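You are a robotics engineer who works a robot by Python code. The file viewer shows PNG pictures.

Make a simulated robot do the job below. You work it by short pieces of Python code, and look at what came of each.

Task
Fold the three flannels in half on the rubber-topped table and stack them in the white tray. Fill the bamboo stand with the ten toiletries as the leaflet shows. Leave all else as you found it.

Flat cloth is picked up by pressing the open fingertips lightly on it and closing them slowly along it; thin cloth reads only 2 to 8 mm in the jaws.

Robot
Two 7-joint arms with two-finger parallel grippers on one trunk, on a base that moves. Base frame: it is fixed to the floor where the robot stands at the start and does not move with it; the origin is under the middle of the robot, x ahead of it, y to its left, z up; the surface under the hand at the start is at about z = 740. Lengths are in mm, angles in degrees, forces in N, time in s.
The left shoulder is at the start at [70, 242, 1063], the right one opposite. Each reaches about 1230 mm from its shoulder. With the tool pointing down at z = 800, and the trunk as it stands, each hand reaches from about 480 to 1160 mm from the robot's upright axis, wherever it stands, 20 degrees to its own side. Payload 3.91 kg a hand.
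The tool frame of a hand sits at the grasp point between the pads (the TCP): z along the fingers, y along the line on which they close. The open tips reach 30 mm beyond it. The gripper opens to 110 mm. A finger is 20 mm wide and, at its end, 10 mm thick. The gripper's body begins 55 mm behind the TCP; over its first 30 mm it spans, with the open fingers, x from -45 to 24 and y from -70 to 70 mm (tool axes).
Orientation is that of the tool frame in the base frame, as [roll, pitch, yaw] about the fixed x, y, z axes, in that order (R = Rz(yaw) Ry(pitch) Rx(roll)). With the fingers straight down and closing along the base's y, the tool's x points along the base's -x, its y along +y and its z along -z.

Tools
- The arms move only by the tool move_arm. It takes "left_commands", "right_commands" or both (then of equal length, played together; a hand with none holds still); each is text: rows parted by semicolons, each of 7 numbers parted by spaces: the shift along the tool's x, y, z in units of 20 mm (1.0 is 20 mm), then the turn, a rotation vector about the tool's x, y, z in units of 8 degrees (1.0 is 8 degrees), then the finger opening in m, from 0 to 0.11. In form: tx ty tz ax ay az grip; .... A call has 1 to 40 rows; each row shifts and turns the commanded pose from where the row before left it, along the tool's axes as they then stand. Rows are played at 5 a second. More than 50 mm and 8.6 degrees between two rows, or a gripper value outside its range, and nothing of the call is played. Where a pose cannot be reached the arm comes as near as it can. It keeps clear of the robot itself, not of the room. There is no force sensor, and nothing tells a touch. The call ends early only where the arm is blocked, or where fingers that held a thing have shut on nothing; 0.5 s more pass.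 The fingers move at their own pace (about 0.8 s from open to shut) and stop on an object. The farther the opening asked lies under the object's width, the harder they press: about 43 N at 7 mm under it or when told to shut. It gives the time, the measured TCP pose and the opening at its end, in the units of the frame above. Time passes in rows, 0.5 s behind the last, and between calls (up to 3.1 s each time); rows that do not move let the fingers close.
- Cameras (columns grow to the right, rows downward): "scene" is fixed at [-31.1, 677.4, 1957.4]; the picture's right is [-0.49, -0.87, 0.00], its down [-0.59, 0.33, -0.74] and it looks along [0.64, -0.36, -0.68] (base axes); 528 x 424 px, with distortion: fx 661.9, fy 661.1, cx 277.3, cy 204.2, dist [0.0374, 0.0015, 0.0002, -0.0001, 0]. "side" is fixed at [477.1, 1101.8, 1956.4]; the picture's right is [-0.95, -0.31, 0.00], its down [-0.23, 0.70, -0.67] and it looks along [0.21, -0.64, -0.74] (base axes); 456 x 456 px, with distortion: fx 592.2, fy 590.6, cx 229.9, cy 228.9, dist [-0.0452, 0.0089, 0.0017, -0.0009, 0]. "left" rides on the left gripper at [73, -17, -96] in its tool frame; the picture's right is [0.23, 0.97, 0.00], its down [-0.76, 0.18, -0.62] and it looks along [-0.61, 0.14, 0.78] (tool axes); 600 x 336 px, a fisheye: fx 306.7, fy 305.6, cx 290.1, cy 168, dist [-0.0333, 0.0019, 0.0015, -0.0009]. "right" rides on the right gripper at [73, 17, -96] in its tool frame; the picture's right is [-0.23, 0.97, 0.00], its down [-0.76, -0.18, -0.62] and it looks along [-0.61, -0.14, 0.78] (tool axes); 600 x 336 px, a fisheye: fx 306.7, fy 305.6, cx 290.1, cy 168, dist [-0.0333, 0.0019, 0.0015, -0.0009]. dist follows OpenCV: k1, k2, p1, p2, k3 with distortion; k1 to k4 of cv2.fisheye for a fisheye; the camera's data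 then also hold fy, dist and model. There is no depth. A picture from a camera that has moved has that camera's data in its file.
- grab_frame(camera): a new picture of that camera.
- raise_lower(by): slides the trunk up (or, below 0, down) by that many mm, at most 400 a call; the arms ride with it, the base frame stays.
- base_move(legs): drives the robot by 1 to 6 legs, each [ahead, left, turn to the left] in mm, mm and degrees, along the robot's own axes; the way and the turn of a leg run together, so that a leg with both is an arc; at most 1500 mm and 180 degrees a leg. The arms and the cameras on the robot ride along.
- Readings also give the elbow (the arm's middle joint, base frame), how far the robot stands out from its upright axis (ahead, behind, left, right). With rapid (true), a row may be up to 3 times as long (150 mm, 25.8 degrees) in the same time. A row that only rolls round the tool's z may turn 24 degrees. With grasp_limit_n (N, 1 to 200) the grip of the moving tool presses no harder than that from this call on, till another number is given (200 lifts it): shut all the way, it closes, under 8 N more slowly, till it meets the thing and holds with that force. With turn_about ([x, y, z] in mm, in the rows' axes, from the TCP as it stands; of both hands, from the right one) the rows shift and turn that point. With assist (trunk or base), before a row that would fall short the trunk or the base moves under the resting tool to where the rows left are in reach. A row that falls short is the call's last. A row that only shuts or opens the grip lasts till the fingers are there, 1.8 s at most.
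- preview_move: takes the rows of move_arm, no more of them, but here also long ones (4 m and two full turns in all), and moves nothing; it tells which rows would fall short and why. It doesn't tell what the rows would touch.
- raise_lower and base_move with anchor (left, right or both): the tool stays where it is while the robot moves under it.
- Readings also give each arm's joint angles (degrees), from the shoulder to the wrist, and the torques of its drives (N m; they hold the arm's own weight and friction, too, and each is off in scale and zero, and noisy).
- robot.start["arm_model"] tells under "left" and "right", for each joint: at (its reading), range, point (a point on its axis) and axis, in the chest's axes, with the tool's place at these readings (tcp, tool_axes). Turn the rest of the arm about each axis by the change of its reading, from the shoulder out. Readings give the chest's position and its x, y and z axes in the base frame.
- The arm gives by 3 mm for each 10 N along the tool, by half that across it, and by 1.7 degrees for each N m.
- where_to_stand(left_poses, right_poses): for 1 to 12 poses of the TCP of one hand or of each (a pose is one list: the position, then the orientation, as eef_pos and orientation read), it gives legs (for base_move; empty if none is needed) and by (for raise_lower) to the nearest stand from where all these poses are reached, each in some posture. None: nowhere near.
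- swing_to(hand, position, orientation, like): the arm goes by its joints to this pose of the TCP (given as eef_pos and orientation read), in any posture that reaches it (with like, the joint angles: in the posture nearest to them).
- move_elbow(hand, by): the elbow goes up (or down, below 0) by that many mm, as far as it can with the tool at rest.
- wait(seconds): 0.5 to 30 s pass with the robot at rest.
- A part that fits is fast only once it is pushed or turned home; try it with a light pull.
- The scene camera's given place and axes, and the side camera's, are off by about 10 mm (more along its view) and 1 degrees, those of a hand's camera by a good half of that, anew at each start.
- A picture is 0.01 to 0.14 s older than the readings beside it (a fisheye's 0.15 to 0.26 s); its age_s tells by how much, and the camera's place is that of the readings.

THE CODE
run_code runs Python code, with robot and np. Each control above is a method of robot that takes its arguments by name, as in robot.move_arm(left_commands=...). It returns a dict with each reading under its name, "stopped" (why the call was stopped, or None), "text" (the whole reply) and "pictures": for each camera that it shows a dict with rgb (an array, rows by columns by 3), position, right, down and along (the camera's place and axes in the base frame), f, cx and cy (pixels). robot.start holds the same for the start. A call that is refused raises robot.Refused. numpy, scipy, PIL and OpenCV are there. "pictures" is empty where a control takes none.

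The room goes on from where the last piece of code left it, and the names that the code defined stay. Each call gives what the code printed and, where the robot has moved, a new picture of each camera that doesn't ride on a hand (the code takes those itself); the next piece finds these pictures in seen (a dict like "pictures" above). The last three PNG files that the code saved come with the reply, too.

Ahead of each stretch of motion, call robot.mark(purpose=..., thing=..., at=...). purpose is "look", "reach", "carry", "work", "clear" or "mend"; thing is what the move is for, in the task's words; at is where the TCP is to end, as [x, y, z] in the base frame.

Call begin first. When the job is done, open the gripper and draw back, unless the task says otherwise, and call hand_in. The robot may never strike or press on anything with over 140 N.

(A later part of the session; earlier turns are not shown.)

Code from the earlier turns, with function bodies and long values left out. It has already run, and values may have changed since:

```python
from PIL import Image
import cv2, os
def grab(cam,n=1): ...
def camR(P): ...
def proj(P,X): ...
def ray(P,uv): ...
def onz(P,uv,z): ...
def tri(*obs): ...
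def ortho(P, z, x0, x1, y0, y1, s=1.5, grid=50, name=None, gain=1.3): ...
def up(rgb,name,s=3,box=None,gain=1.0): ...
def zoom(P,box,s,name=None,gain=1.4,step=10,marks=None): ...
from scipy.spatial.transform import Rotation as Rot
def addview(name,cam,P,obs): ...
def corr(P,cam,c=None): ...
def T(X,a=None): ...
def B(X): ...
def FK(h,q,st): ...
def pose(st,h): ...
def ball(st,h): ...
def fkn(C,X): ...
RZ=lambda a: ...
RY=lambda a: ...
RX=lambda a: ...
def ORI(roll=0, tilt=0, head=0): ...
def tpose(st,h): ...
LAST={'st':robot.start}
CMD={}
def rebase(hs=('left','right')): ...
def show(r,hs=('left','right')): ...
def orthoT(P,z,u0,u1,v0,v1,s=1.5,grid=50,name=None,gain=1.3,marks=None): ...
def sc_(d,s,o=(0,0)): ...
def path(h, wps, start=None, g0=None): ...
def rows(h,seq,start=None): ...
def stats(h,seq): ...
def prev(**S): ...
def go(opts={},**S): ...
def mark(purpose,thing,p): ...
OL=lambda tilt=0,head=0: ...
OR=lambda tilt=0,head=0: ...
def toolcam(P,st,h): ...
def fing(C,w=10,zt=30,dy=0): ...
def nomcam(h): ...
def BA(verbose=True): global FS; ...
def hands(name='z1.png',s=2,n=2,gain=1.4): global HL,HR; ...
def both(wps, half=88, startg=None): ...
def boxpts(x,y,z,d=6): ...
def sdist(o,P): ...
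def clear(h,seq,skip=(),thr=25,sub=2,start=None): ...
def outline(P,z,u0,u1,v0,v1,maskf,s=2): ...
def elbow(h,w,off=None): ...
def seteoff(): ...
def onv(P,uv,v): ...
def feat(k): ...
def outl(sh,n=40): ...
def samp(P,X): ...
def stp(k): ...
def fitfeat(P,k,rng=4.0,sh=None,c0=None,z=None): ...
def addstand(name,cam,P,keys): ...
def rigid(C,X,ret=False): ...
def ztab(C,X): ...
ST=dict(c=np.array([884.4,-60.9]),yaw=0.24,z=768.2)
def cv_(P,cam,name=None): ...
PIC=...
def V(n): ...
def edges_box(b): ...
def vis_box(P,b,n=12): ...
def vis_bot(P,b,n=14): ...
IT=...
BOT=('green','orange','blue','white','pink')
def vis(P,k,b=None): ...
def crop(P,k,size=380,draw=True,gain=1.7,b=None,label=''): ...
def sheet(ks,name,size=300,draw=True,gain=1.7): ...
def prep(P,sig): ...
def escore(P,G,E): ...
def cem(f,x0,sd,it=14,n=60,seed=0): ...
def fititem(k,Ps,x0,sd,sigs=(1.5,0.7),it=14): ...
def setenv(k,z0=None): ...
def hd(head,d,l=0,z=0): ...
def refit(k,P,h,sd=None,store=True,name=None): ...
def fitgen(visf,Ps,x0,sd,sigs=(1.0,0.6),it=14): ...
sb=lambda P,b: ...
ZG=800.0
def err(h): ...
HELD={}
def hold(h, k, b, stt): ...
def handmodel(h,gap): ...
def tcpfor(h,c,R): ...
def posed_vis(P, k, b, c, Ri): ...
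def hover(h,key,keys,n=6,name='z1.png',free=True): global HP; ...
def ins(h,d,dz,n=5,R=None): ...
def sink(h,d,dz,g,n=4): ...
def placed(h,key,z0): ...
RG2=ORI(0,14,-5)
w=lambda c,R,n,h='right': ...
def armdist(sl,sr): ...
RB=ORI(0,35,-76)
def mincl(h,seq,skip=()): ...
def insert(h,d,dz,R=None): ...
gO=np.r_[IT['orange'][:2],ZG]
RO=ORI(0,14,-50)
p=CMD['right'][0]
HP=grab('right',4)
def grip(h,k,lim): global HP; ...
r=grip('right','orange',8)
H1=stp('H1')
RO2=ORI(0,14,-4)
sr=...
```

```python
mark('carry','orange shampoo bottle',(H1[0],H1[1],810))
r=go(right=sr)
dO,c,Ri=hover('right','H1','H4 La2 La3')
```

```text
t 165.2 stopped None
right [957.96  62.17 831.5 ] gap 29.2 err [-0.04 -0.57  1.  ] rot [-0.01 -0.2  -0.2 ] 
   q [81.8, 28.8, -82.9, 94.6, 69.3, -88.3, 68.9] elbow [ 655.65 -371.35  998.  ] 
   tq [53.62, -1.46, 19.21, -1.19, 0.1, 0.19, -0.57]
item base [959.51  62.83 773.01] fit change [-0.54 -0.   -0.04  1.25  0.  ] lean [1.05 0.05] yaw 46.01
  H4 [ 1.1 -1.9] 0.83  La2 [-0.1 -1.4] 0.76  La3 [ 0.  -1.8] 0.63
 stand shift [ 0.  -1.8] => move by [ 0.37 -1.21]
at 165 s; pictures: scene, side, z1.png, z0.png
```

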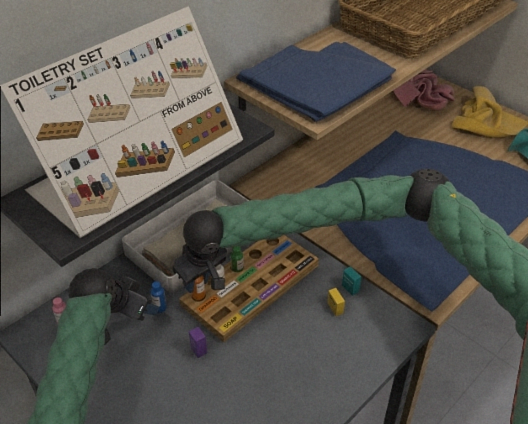

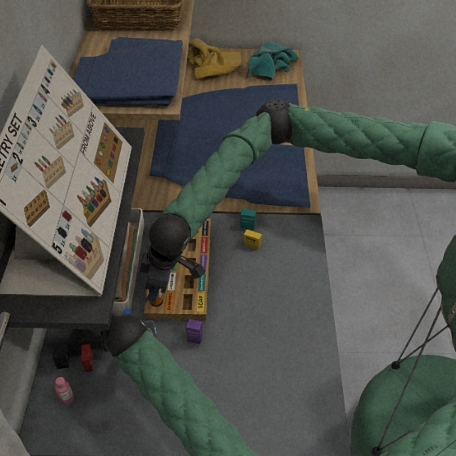

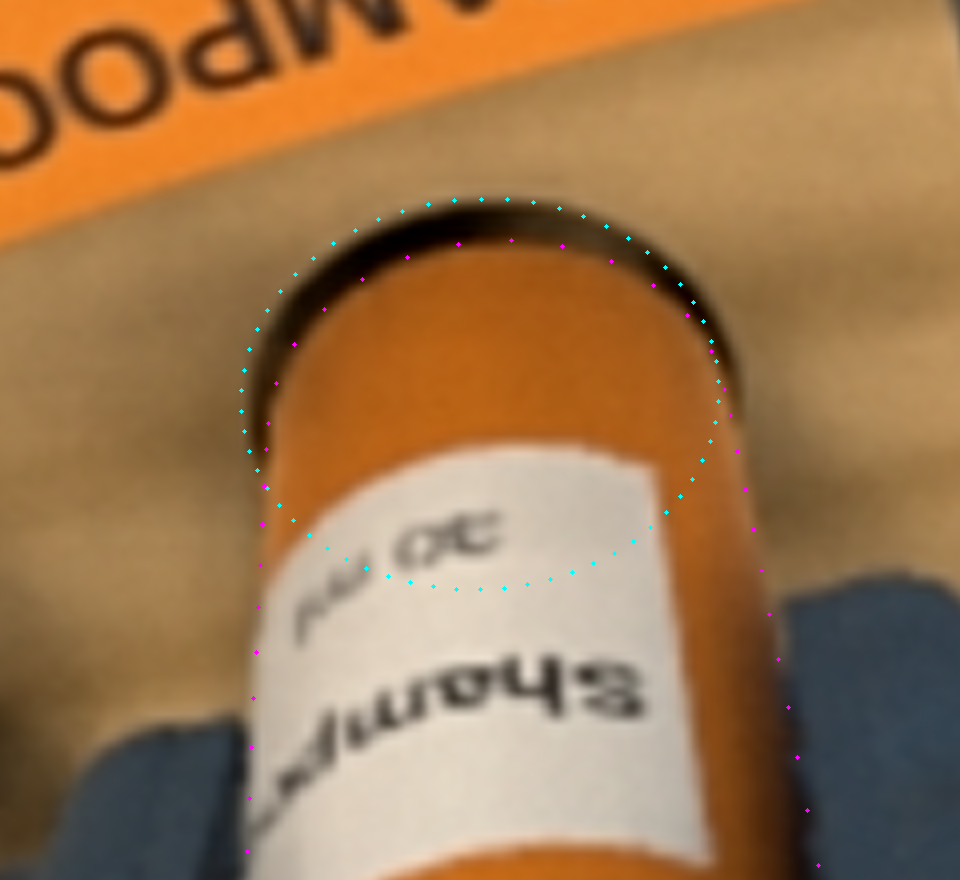

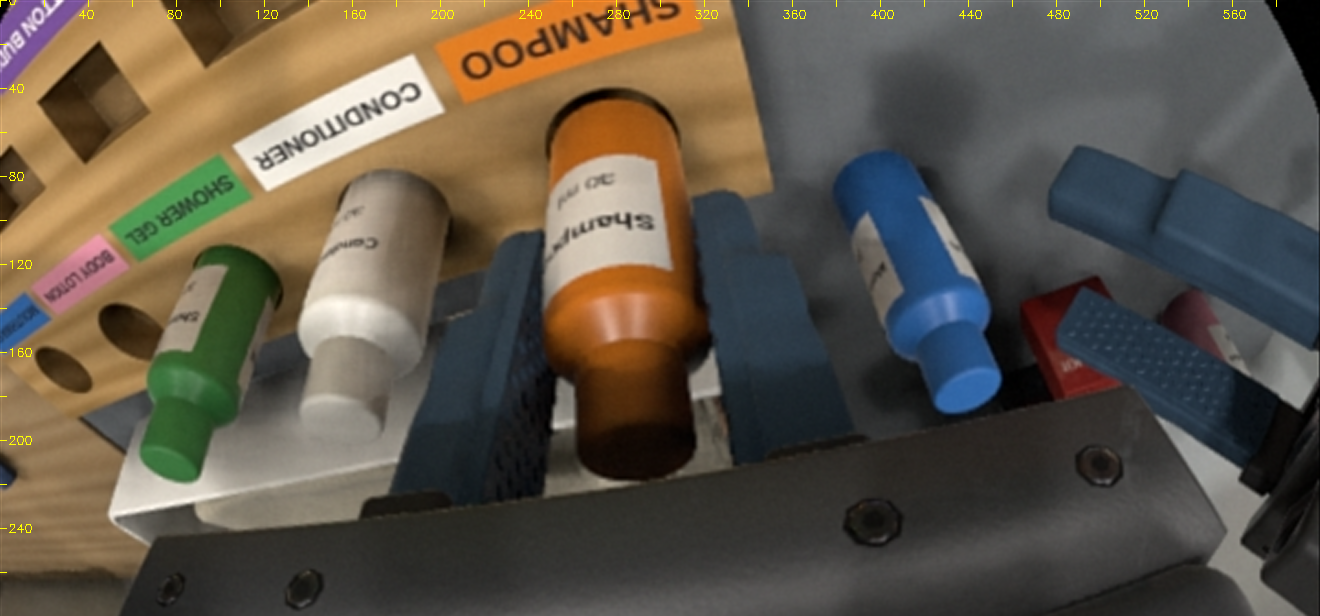

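```python
def fitrim(Q,key,hull,c0):
    O,N=outl(feat(key)[1],60);z=ST['z']
    U=proj(Q,B(np.c_[O+c0,np.full(len(O),z)]));ok=np.array([cv2.pointPolygonTest(hull,(float(a),float(b)),True)<-0.8 for a,b in U])
    O,N=O[ok],N[ok];best=c0
    for r_,s in((2.0,0.25),(0.3,0.05)):
        g=np.arange(-r_,r_+1e-6,s);D=np.stack(np.meshgrid(g,g),-1).reshape(-1,1,2)+best
        f=lambda e:np.sqrt(samp(Q,np.concatenate([D+O+e*N,np.full((len(D),len(O),1),z)],-1)).mean(-1))
        sc_=np.sqrt(np.maximum(f(0.45)-f(-0.45),0)).mean(1);best=D[sc_.argmax(),0]
    return best,ok.mean()
def hover(h,key,keys,n=6,name='z1.png',P=None):
    global HP
    P=grab(h,n) if P is None else P;HP=P;Q=corr(P,h);H=HELD[h];k=H['k'];b=H['b'];p,R=tpose(LAST['st'],h);c0=p+R@H['c'];R0=R@H['R']
    def mk(x): return c0+np.r_[x[:2],0],Rot.from_rotvec(np.radians(x[2:5])).as_matrix()@R0
    x,s=fitgen(lambda P_,x:posed_vis(P_,k,b,*mk(x)),[Q],np.zeros(5),[.7,.7,.5,.5,0 if k in BOT else .7],sigs=(0.9,0.6),it=12)
    c,Ri=mk(x)
    print('item base',c,'fit change',x,'lean',np.degrees(Ri[:2,2]),'yaw',np.degrees(np.arctan2(Ri[1,0],Ri[0,0])).round(2))
    D=[]
    for kk in keys.split():
        cc,s=fitfeat(Q,kk,rng=3);D.append(cc-stp(kk));print(' ',kk,D[-1],round(s,2),end='')
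    d=np.median(D,0) if D else np.zeros(2)
    m2=proj(Q,B(np.vstack(posed_vis(Q,k,b,c,Ri))));hull=cv2.convexHull(proj(Q,B((H['pts']-H['c'])@H['R']@Ri.T+c)).astype(np.float32))
    tgt,fr=fitrim(Q,key,hull,stp(key)+d)
    print('\n by neighbours',stp(key)+d-c[:2],'by own rim (%.0f%% seen)'%(100*fr),tgt-c[:2],'by kinematics',stp(key)-c0[:2])
    O,_=outl(feat(key)[1],30);m1=proj(Q,B(np.c_[O+tgt,np.full(len(O),ST['z'])]))
    cc=m1.mean(0);s=7;hw=80 if k not in BOT else 60;im=zoom(P,(cc[0]-hw,cc[1]-50,cc[0]+hw,cc[1]+65),s,step=0,gain=1.7)
    for m,col in((m1,(0,255,255)),(m2,(255,0,255))):
        for q in m: cv2.circle(im,tuple(np.round((q-cc+[hw,50])*s).astype(int).tolist()),2,col,-1)
    Image.fromarray(im).save(name);zoom(P,(0,0,600,280),2,'z0.png',step=20,gain=1.6)
    return tgt-c[:2],c,Ri
dO,c,Ri=hover('right','H1','La2',P=HP)
assert np.abs(dO).max()<1.2
r=insert('right',dO*0.8,20.6)
HP=grab('right',3);zoom(HP,(0,0,600,280),2.2,'z0.png',step=20,gain=1.6)
```

```text
item base [959.51  62.83 773.01] fit change [-0.54 -0.   -0.04  1.25  0.  ] lean [1.05 0.05] yaw 46.01
  La2 [-0.1 -1.4] 0.76
 by neighbours [ 0.27 -0.81] by own rim (52% seen) [ 0.92 -0.51] by kinematics [-0.17  0.59]
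t 167.6 stopped None
right [958.44  61.71 810.4 ] gap 29.2 err [-0.28 -0.62  0.5 ] rot [-0.01 -0.1  -0.2 ] 
   q [80.9, 28.8, -83.9, 94.2, 68.4, -86.8, 69.0] elbow [ 653.74 -370.78  990.  ] 
   tq [54.34, 0.21, 19.43, -2.1, -0.17, 0.04, -0.43]
at 168 s; pictures: scene, side, z1.png, z0.png
```

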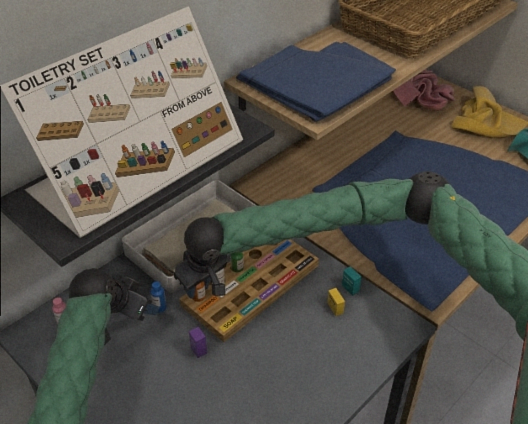

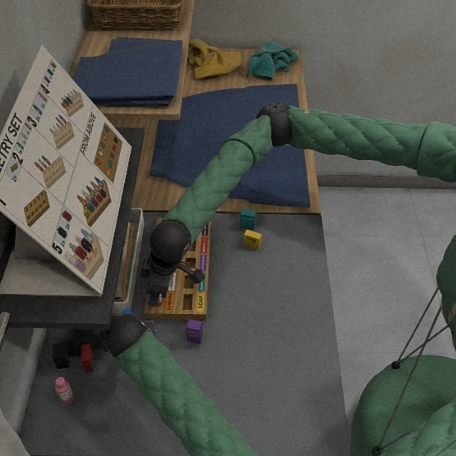

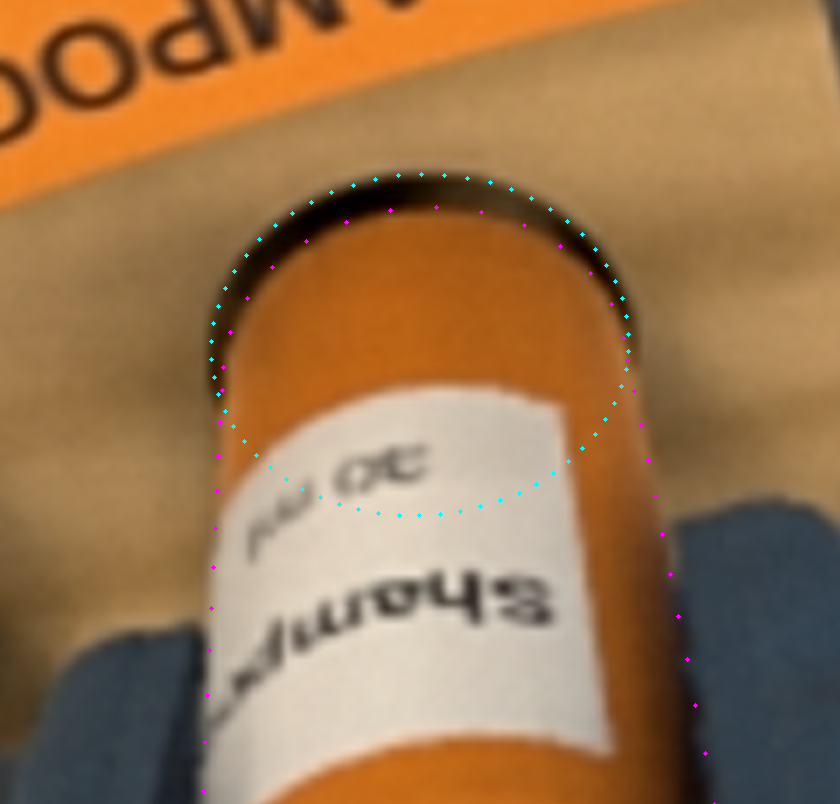

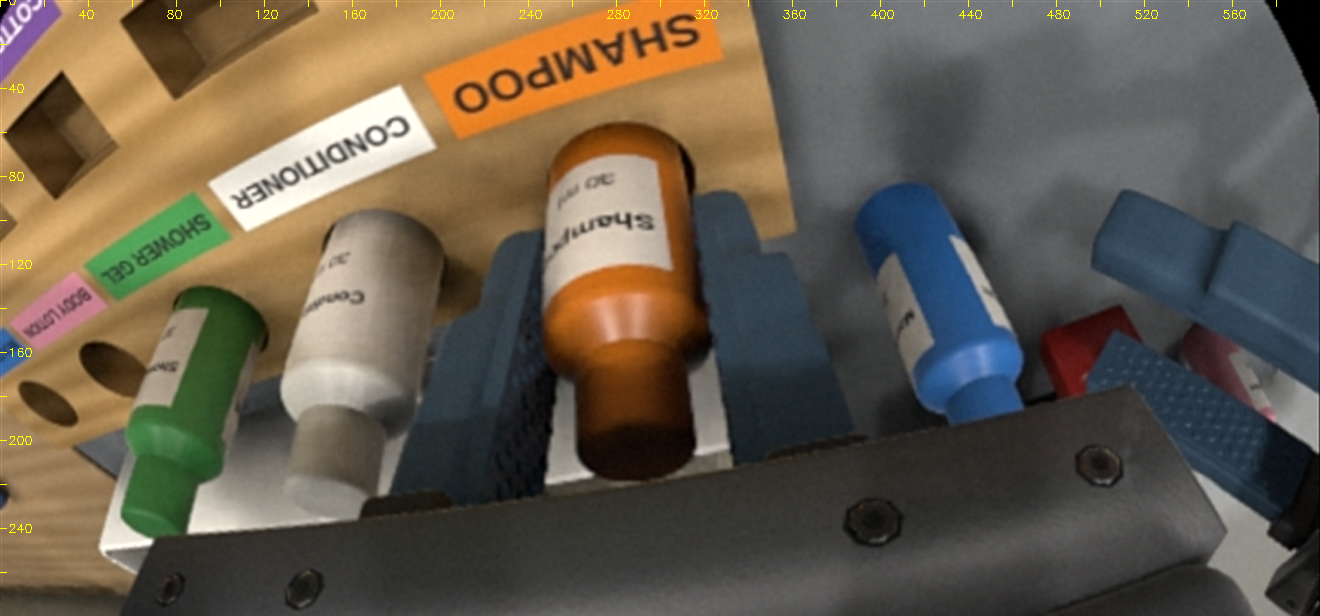

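```python
placed('right','H1',752);seteoff()
HP=grab('left',4);refit('blue',HP,'left',store=False)
p=CMD['right'][0];RT=ORI(-10,0,0)
sr=path('right',[(p,None,0.041,1),(p+hd(-4,-14,0,36),RO2,0.041,3),((860,10,880),ORI(0,11,-5),0.041,4),((720,-160,885),ORI(0,4,-8),0.04,6),((665,-250,870),RT,0.04,4)])
gB=np.r_[1016.9,135.4,ZG]
sl=path('left',[(None,None,None,7),(gB+hd(-76,-22,0,9),RB,0.048,6),(gB,RB,0.048,5)])
mincl('left',sl);mincl('right',sr);armdist(sl,sr)
mark('reach','blue mouthwash bottle',gB)
r=go(left=sl,right=sr)
HP=grab('left',4);zoom(HP,(0,0,600,280),2.2,'z0.png',step=20,gain=1.6)
Image.fromarray(refit('blue',HP,'left',store=False)).save('z1.png')
```

```text
eoff {'left': np.float64(-67.1591092521104), 'right': np.float64(-36.62246959725621)}
blue was [1016.9  135.4   15. ] now [1015.38  136.69   15.  ] 0.447
left wrist dist 809..830 finger-blue 9@16; finger-stand 12@17; finger-bluecap 14@16; finger-trayL 21@17; finger-trayF 22@17; finger-table 27@17; body-bluecap 31@17; finger-orange 34@17; ball-shelf 36@0; finger-orangecap 39@17
right wrist dist 505..772 finger-orange 4@0; finger-orangecap 7@4; finger-stand 10@0; finger-white 10@0; finger-whitecap 15@0; body-orangecap 30@0; body-whitecap 32@0; finger-table 35@0
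arm gap min 56 @1
t 172.4 stopped None
left [1016.23  135.46  800.4 ] gap 48.4 err [-0.67  0.06  0.4 ] rot [ 0.02 -0.08 -0.04] 
   q [73.3, 32.2, -74.9, 84.0, 91.6, -62.8, -29.9] elbow [630.16 599.45 935.  ] 
   tq [51.16, 3.49, 20.09, 2.37, 0.21, 0.42, 0.0]
right [ 663.13 -250.04  870.3 ] gap 41.2 err [-1.87 -0.04  0.3 ] rot [ 0.05 -0.31 -0.4 ] 
   q [78.8, 73.2, -77.0, 131.6, 88.4, -93.5, 68.1] elbow [ 355.46 -649.46 1034.  ] 
   tq [28.26, 4.04, 16.45, -3.77, 0.11, -0.13, -0.39]
blue was [1016.9  135.4   15. ] now [1016.07  135.36   15.  ] 0.433
at 172 s; pictures: scene, side, z0.png, z1.png
```

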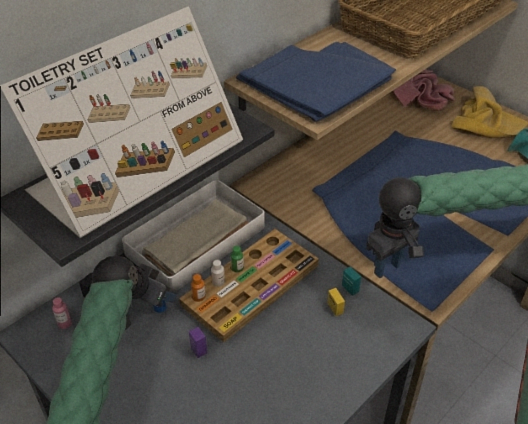

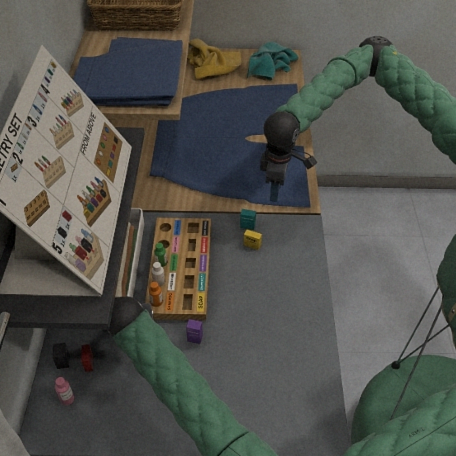

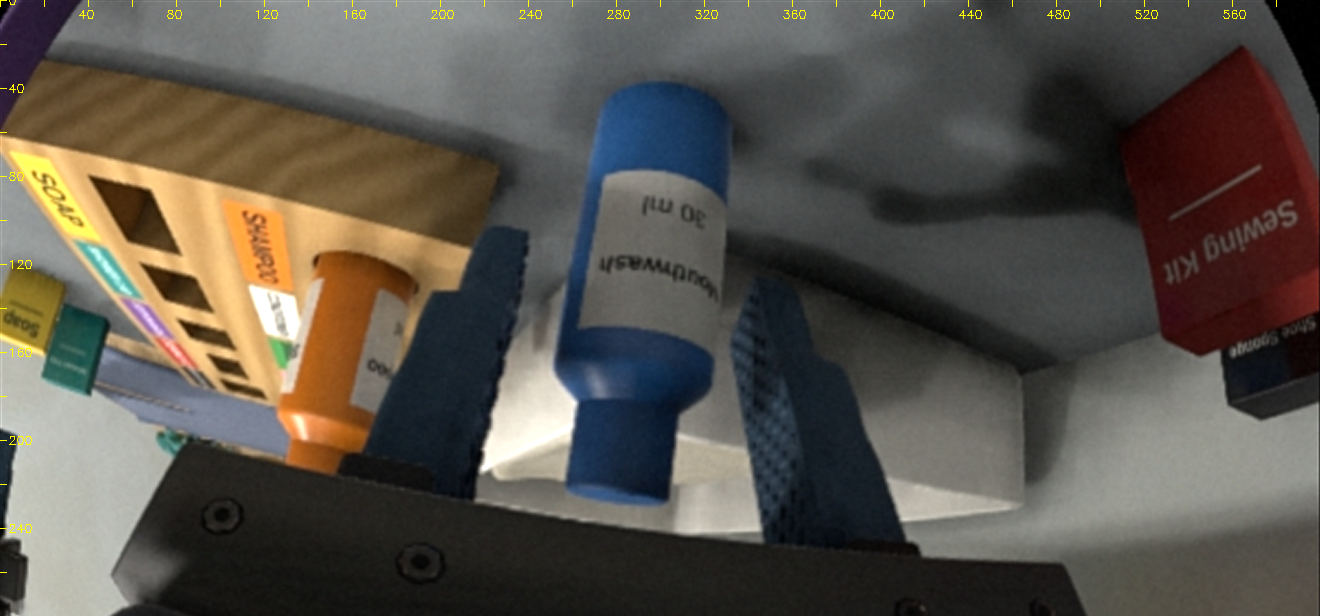

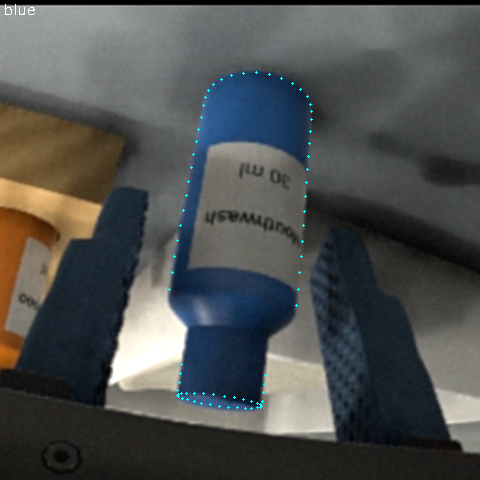

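```python
r=grip('left','blue',8)
assert 28<r['left_finger_gap']<31
wl=lambda c,R,n:w(c,R,n,'left')
H5=stp('H5');RB2=ORI(0,35,0)
sl=path('left',[wl((1014,138,753),RB,2),wl((960,150,775),ORI(0,35,-66),4),wl((905,105,798),ORI(0,35,-48),5),wl((893,0,800),ORI(0,35,-27),5),wl((900,-120,798),ORI(0,35,-8),5),wl((H5[0]-14,H5[1]+3,790),RB2,5),wl((H5[0],H5[1],780),RB2,3),wl((H5[0],H5[1],772),RB2,3)])
d=mincl('left',sl);armdist(sl,[CMD['right']+(0.04,)]*len(sl));prev(left=sl);
```

```text
t 174.2 stopped None
left [1015.99  136.05  800.7 ] gap 29.2 err [-0.91  0.65  0.7 ] rot [ 0.35  0.26 -0.01] 
   q [73.5, 32.1, -74.9, 83.9, 91.7, -63.3, -29.8] elbow [631.11 599.16 936.  ] 
   tq [52.01, 3.32, 20.57, 2.58, 0.25, 0.47, 0.05]
blue was [1016.9  135.4   15. ] now [1015.77  136.48   15.  ] 0.441
left holds blue offset [ -0.22   0.43 -58.7 ]
eoff {'left': np.float64(-69.79453996227699), 'right': np.float64(-28.141046879476562)}
left wrist dist 675..864 item-table 1@0; item-stand 4@31; finger-trayF 17@0; finger-trayL 17@0; finger-orangecap 18@13; finger-stand 18@0; finger-whitecap 24@16; finger-greencap 24@18; finger-orange 25@13; item-trayF 25@0; item-trayL 25@0; item-purple 26@9; finger-green 29@18; finger-white 29@16; finger-table 30@0; item-orange 3
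arm gap min 72 @22
left: 32 rows, max 26.4 mm 4.2 deg
every row is in reach
at 174 s; pictures: scene, side, z2.png
```

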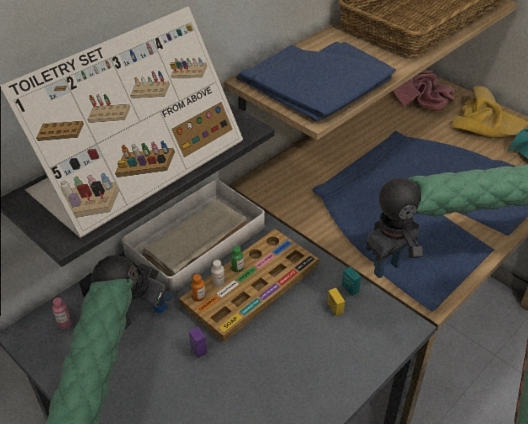

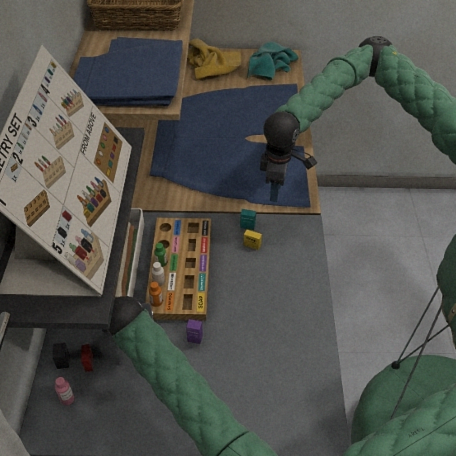

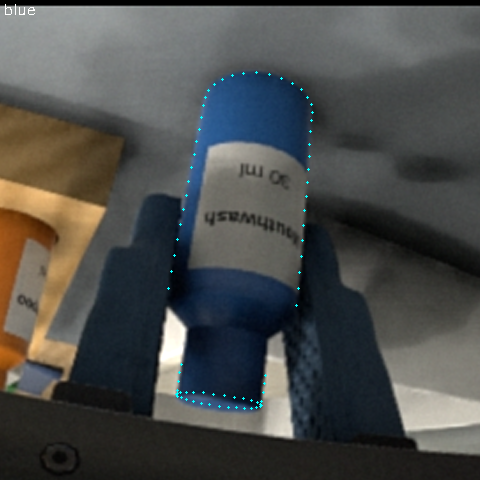

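```python
mark('carry','blue mouthwash bottle',(H5[0],H5[1],811))
r=go(left=sl)
dB,c,Ri=hover('left','H5','H4 La5 La4')
```

```text
t 180.9 stopped None
left [ 960.06 -184.46  829.5 ] gap 29.2 err [-0.92  0.18 -1.2 ] rot [ 0.49 -0.2  -0.05] 
   q [78.5, -0.7, -82.6, 78.1, 42.3, -87.0, 77.0] elbow [700.12 298.38 960.  ] 
   tq [51.84, -3.7, 19.04, 2.56, -0.71, 0.14, 0.07]
item base [ 959.   -183.83  770.8 ] fit change [-1.21  0.07 -0.37  1.15  0.  ] lean [ 0.55 -0.29] yaw 75.95
  H4 [-3.3 -1.5] 1.04  La5 [-3.2 -0.2] 0.81  La4 [-3.2 -1.1] 0.62
 by neighbours [-1.28 -1.85] by own rim (55% seen) [-0.93 -0.8 ] by kinematics [ 0.71 -0.68]
at 181 s; pictures: scene, side, z1.png, z0.png
```

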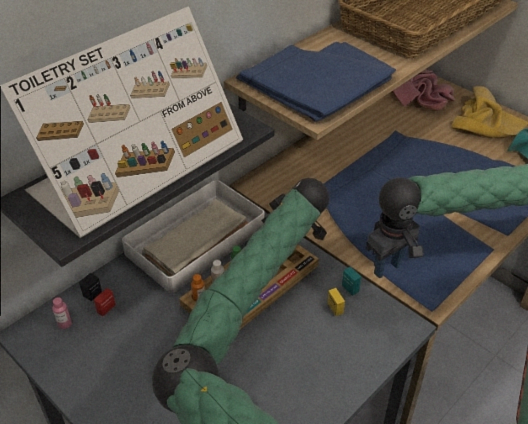

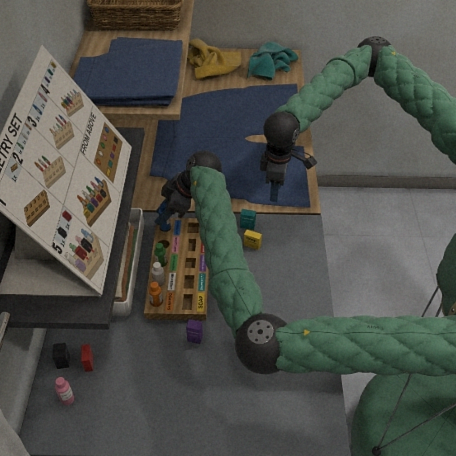

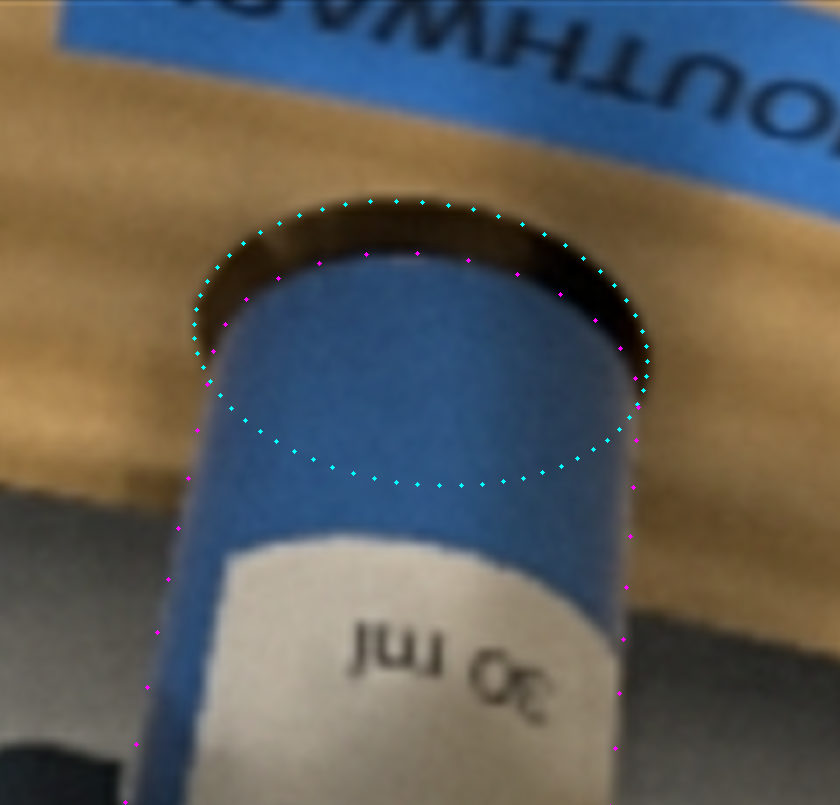

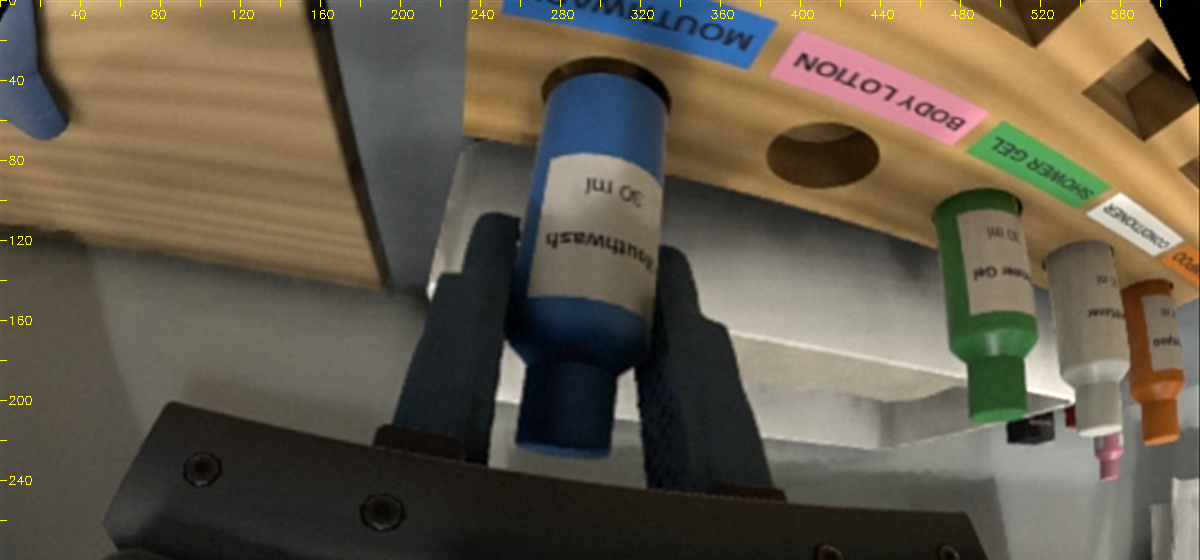

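```python
r=ins('left',(-0.2,-0.7),9.5,n=4)
HP=grab('left',3);zoom(HP,(180,0,420,180),5,'z0.png',step=20,gain=1.6)
```

```text
t 182.5 stopped None
left [ 959.66 -185.8   820.3 ] gap 29.2 err [-1.12 -0.46 -0.9 ] rot [ 0.49 -0.2  -0.05] 
   q [77.9, -0.9, -82.9, 77.9, 41.7, -86.6, 77.2] elbow [698.59 296.75 955.  ] 
   tq [51.06, -4.24, 19.34, 2.51, -0.72, 0.16, 0.05]
at 183 s; pictures: scene, side, z0.png
```

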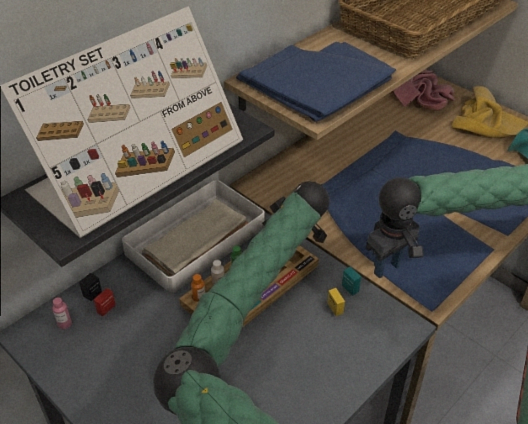

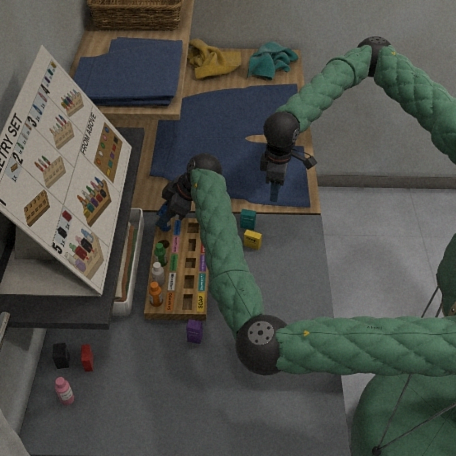

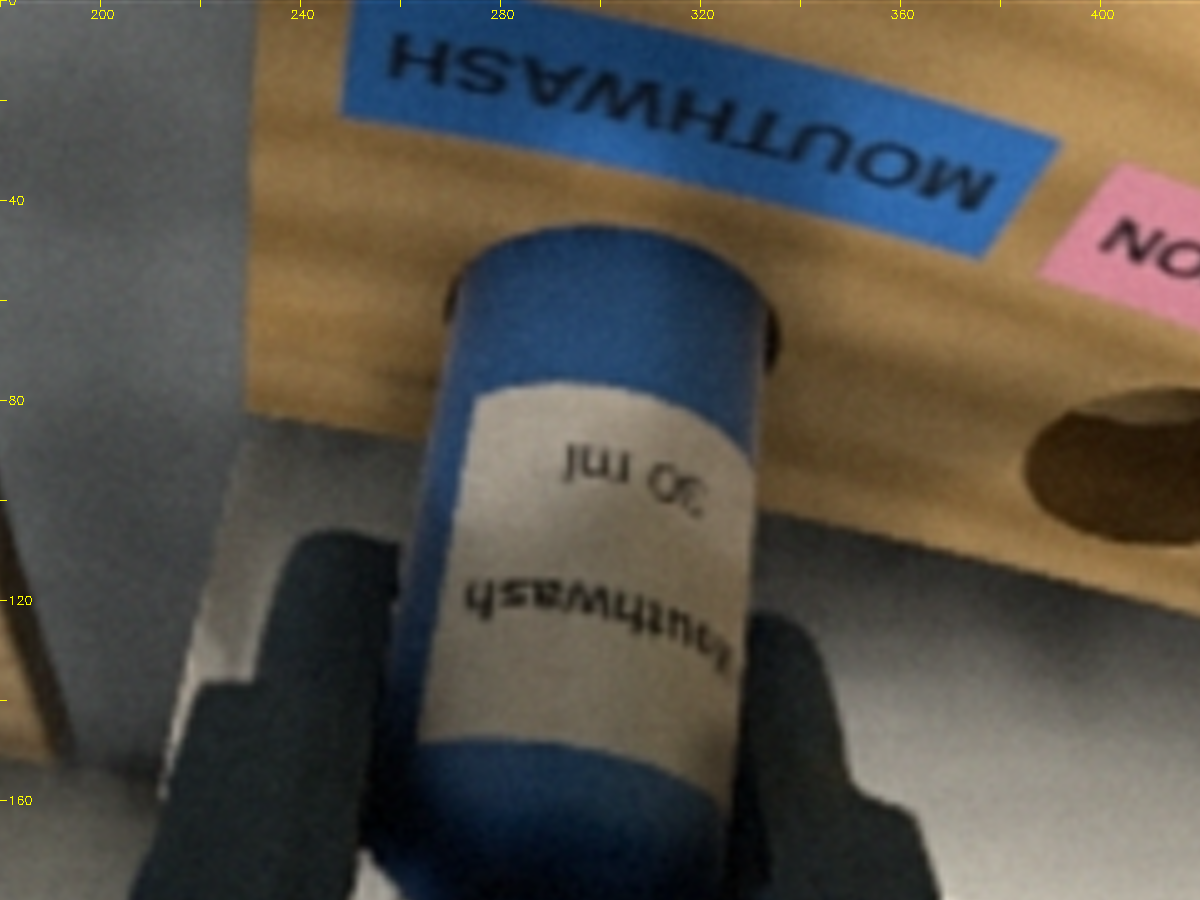

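```python
r=sink('left',(0,0),9.8,None)
placed('left','H5',752);seteoff()
gP=np.r_[IT['pink'][:2],ZG];RP=ORI(0,35,-39);p=CMD['left'][0]
sl=path('left',[(p,None,0.042,1),(p+hd(0,-26,0,30),RB2,0.042,3),((885,-130,865),ORI(0,35,-3),0.044,3),((880,60,868),ORI(0,35,-15),0.048,5),((930,250,860),ORI(0,35,-30),0.048,5),((1020,345,842),ORI(0,35,-38),0.048,4),(gP+hd(-39,-50,0,20),RP,0.048,3),(gP+hd(-39,-18,0,8),RP,0.048,3),(gP,RP,0.048,3)])
d=mincl('left',sl);armdist(sl,[CMD['right']+(0.04,)]*len(sl));print(stats('left',sl))
assert min(v for k,v in d.items() if not k.startswith('finger-blue') and k not in('finger-pink',))>8
mark('reach','pink body lotion bottle',gP)
r=go(left=sl)
HP=grab('left',4);zoom(HP,(0,0,600,280),2.2,'z0.png',step=20,gain=1.6)
Image.fromarray(refit('pink',HP,'left',store=False)).save('z1.png')
```

```text
t 183.6 stopped None
left [ 959.81 -185.64  810.4 ] gap 29.2 err [-0.97 -0.3  -1.  ] rot [ 0.49 -0.2  -0.05] 
   q [77.3, -0.9, -83.2, 77.7, 41.2, -86.1, 77.3] elbow [697.63 297.04 949.  ] 
   tq [51.97, -4.44, 19.11, 2.56, -0.63, -0.01, -0.03]
eoff {'left': np.float64(-61.86069079811682), 'right': np.float64(-27.869539379476464)}
left wrist dist 639..884 finger-blue 5@2; finger-pink 7@25; finger-bluecap 10@2; finger-pinkcap 12@25; finger-stand 13@0; body-towel 13@24; finger-table 27@29; body-pinkcap 31@29; body-bluecap 32@0; finger-red 33@29; finger-trayF 34@0; finger-trayR 34@0; finger-towel 38@24; finger-black 38@29; finger-purple 38@14
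arm gap min 53 @5
left: 30 rows, max 42.4 mm 3.0 deg
t 190.9 stopped None
left [1132.04  315.26  800.7 ] gap 48.1 err [-0.46  0.66  0.7 ] rot [0.32 0.13 0.11] 
   q [75.1, 37.4, -75.1, 74.1, 79.2, -57.1, -4.4] elbow [609.64 642.21 956.  ] 
   tq [52.08, 5.26, 19.57, 2.3, -0.04, 0.61, 0.0]
pink was [1132.5  314.6   15. ] now [1132.28  315.64   15.  ] 0.405
at 191 s; pictures: scene, side, z0.png, z1.png
```

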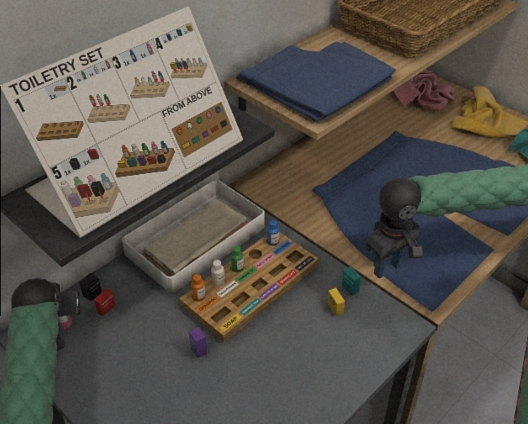

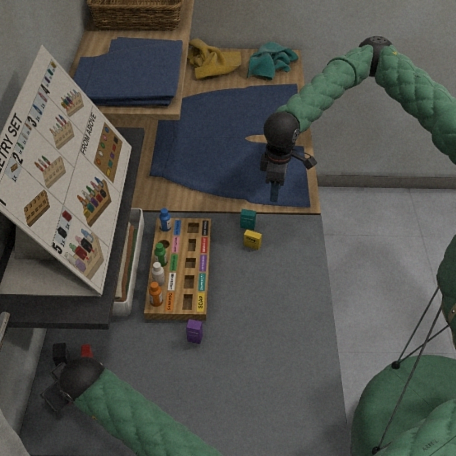

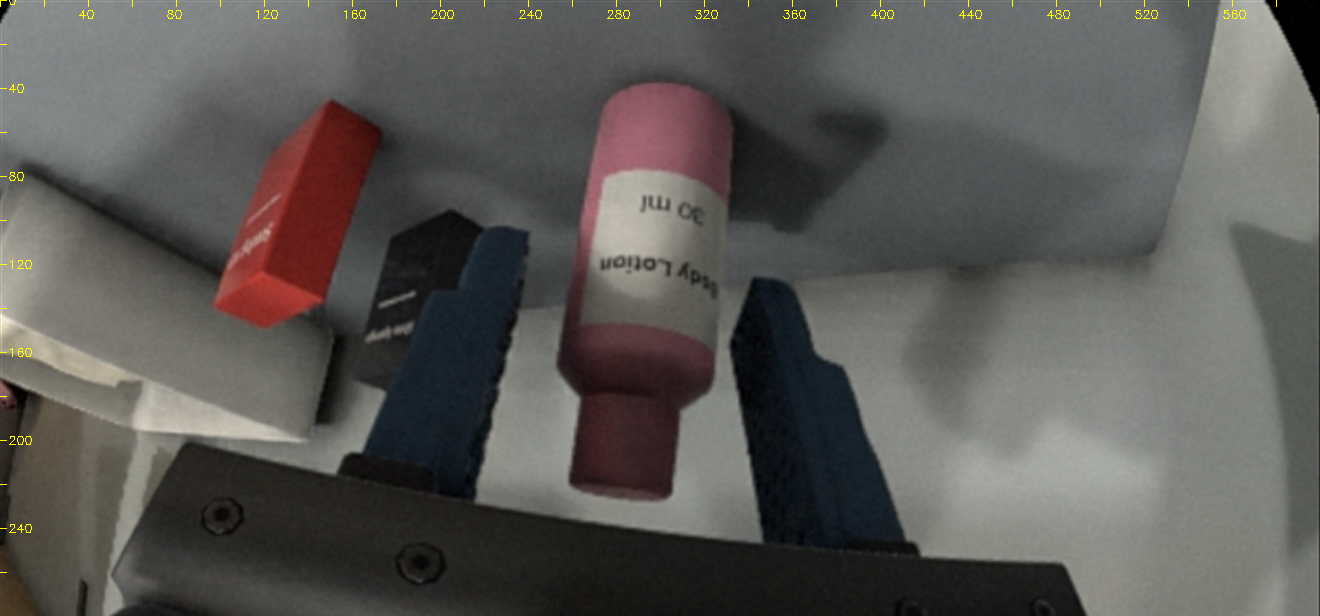

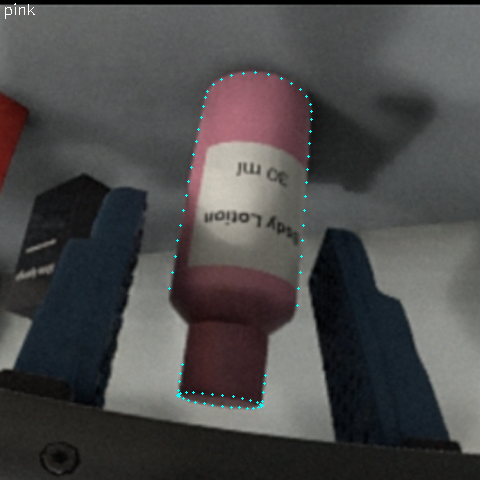

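```python
L18=HP;PIC['l18']=(L18,'left')
r=grip('left','pink',8)
assert 28<r['left_finger_gap']<31
H4=stp('H4');RP2=ORI(0,35,0)
sl=path('left',[wl((1129,317,753),RP,2),wl((1045,310,772),RP,4),wl((950,215,795),ORI(0,35,-34),4),wl((908,100,803),ORI(0,35,-24),4),wl((893,-20,800),ORI(0,35,-10),4),wl((905,H4[1]+8,796),ORI(0,35,-1),4),wl((H4[0]-14,H4[1],788),RP2,4),wl((H4[0]+0.8,H4[1],780),RP2,3),wl((H4[0]+0.8,H4[1],772.5),RP2,3)])
d=mincl('left',sl);armdist(sl,[CMD['right']+(0.04,)]*len(sl));print(stats('left',sl))
assert min(v for k,v in d.items() if k not in('item-table','item-stand'))>10
mark('carry','pink body lotion bottle',(H4[0],H4[1],811))
r=go(left=sl)
dP,c,Ri=hover('left','H4','La4 La5 La3')
```

```text
t 193.1 stopped None
left [1132.83  315.13  801.1 ] gap 29.2 err [0.33 0.53 1.1 ] rot [ 0.32  0.26 -0.04] 
   q [75.1, 37.2, -75.0, 73.9, 79.4, -57.3, -4.8] elbow [610.31 640.96 956.  ] 
   tq [52.49, 5.04, 19.41, 2.35, 0.01, 0.52, 0.04]
pink was [1132.5  314.6   15. ] now [1133.54  314.84   15.  ] 0.428
left holds pink offset [  0.71  -0.28 -59.1 ]
eoff {'left': np.float64(-49.85668599935639), 'right': np.float64(-28.113749879476472)}
left wrist dist 667..883 item-table 1@0; item-stand 4@31; body-towel 15@0; finger-blue 17@31; finger-green 17@31; finger-orangecap 22@15; finger-bluecap 22@28; finger-greencap 22@28; item-purple 26@12; item-orange 28@14; finger-orange 29@15; finger-whitecap 30@17; finger-table 30@0; item-green 32@27; item-blue 32@28; item-orange
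arm gap min 79 @21
left: 32 rows, max 39.4 mm 3.5 deg
t 200.0 stopped None
left [ 959.26 -122.07  831.  ] gap 29.2 err [-1.06  0.66 -0.59] rot [ 0.16 -0.2  -0.18] 
   q [78.0, 6.0, -82.1, 85.1, 42.7, -87.2, 76.9] elbow [701.48 361.69 956.  ] 
   tq [51.39, -2.57, 19.79, 2.27, -0.71, 0.2, 0.0]
item base [ 959.96 -121.4   771.91] fit change [-0.65  0.36 -0.02  1.24  0.  ] lean [ 0.64 -0.06] yaw 38.86
  La4 [-0.8  0.3] 0.58  La5 [-0.7  0.6] 0.41  La3 [-1.3  0.2] 0.7
 by neighbours [-0.1  -0.88] by own rim (55% seen) [ 0.   -0.78] by kinematics [ 0.05 -0.82]
at 200 s; pictures: scene, side, z2.png, z1.png, z0.png
```

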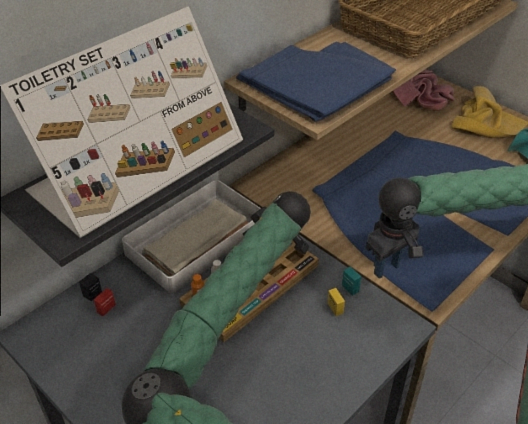

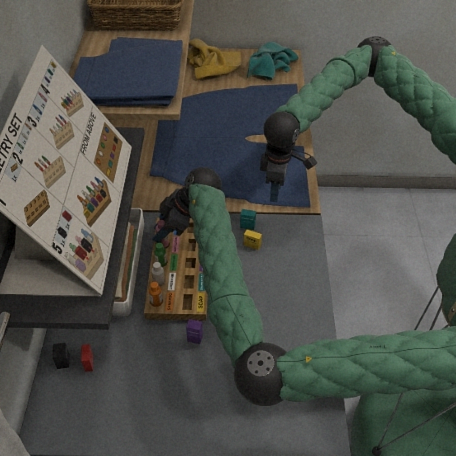

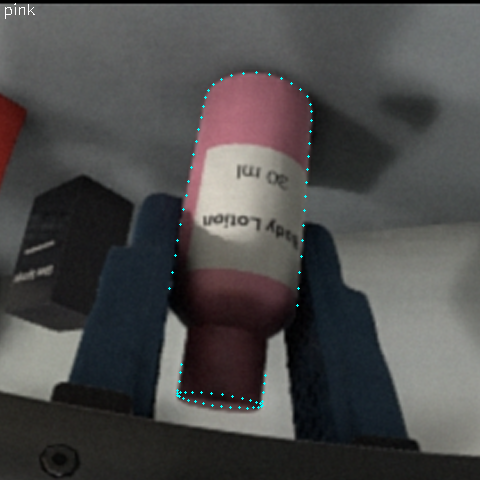

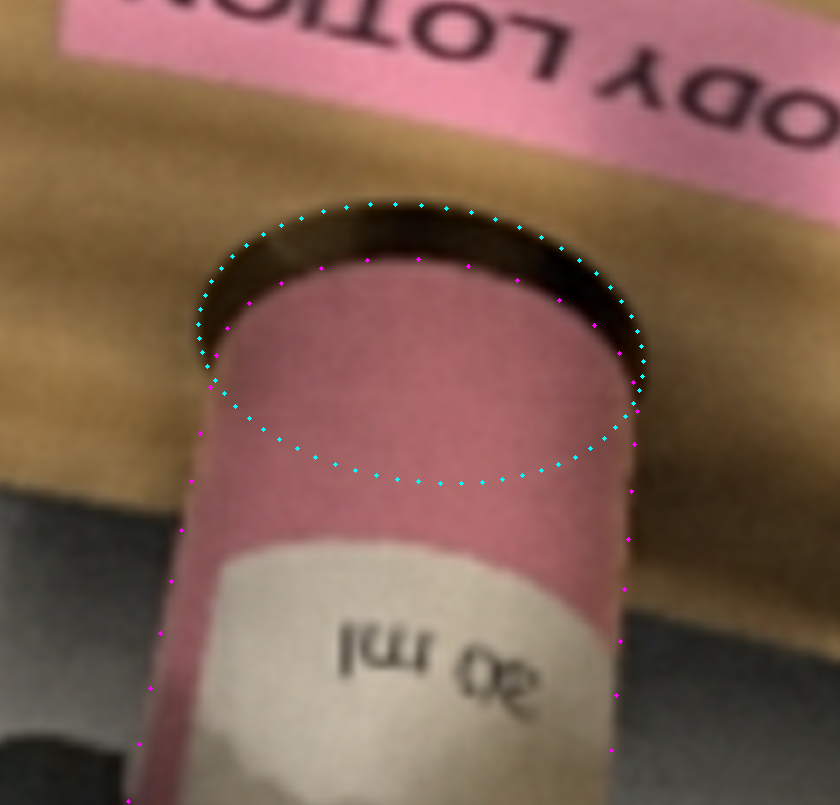

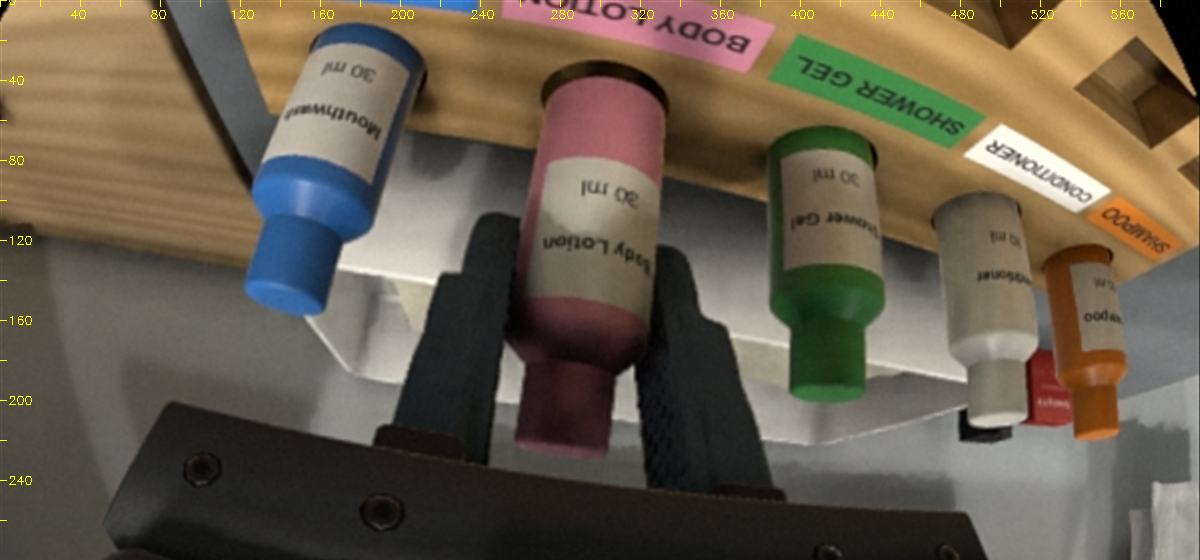

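```python
r=insert('left',(0.1,-0.5),20.3)
HP=grab('left',3);zoom(HP,(0,0,600,280),2.2,'z0.png',step=20,gain=1.6)
```

```text
t 202.2 stopped None
left [ 959.25 -122.79  810.8 ] gap 29.2 err [-1.17  0.43 -0.49] rot [ 0.16 -0.2  -0.18] 
   q [76.8, 5.9, -82.7, 84.7, 41.5, -86.3, 77.1] elbow [698.99 360.35 944.  ] 
   tq [51.24, -3.37, 19.34, 2.84, -0.57, 0.12, 0.1]
at 202 s; pictures: scene, side, z0.png
```

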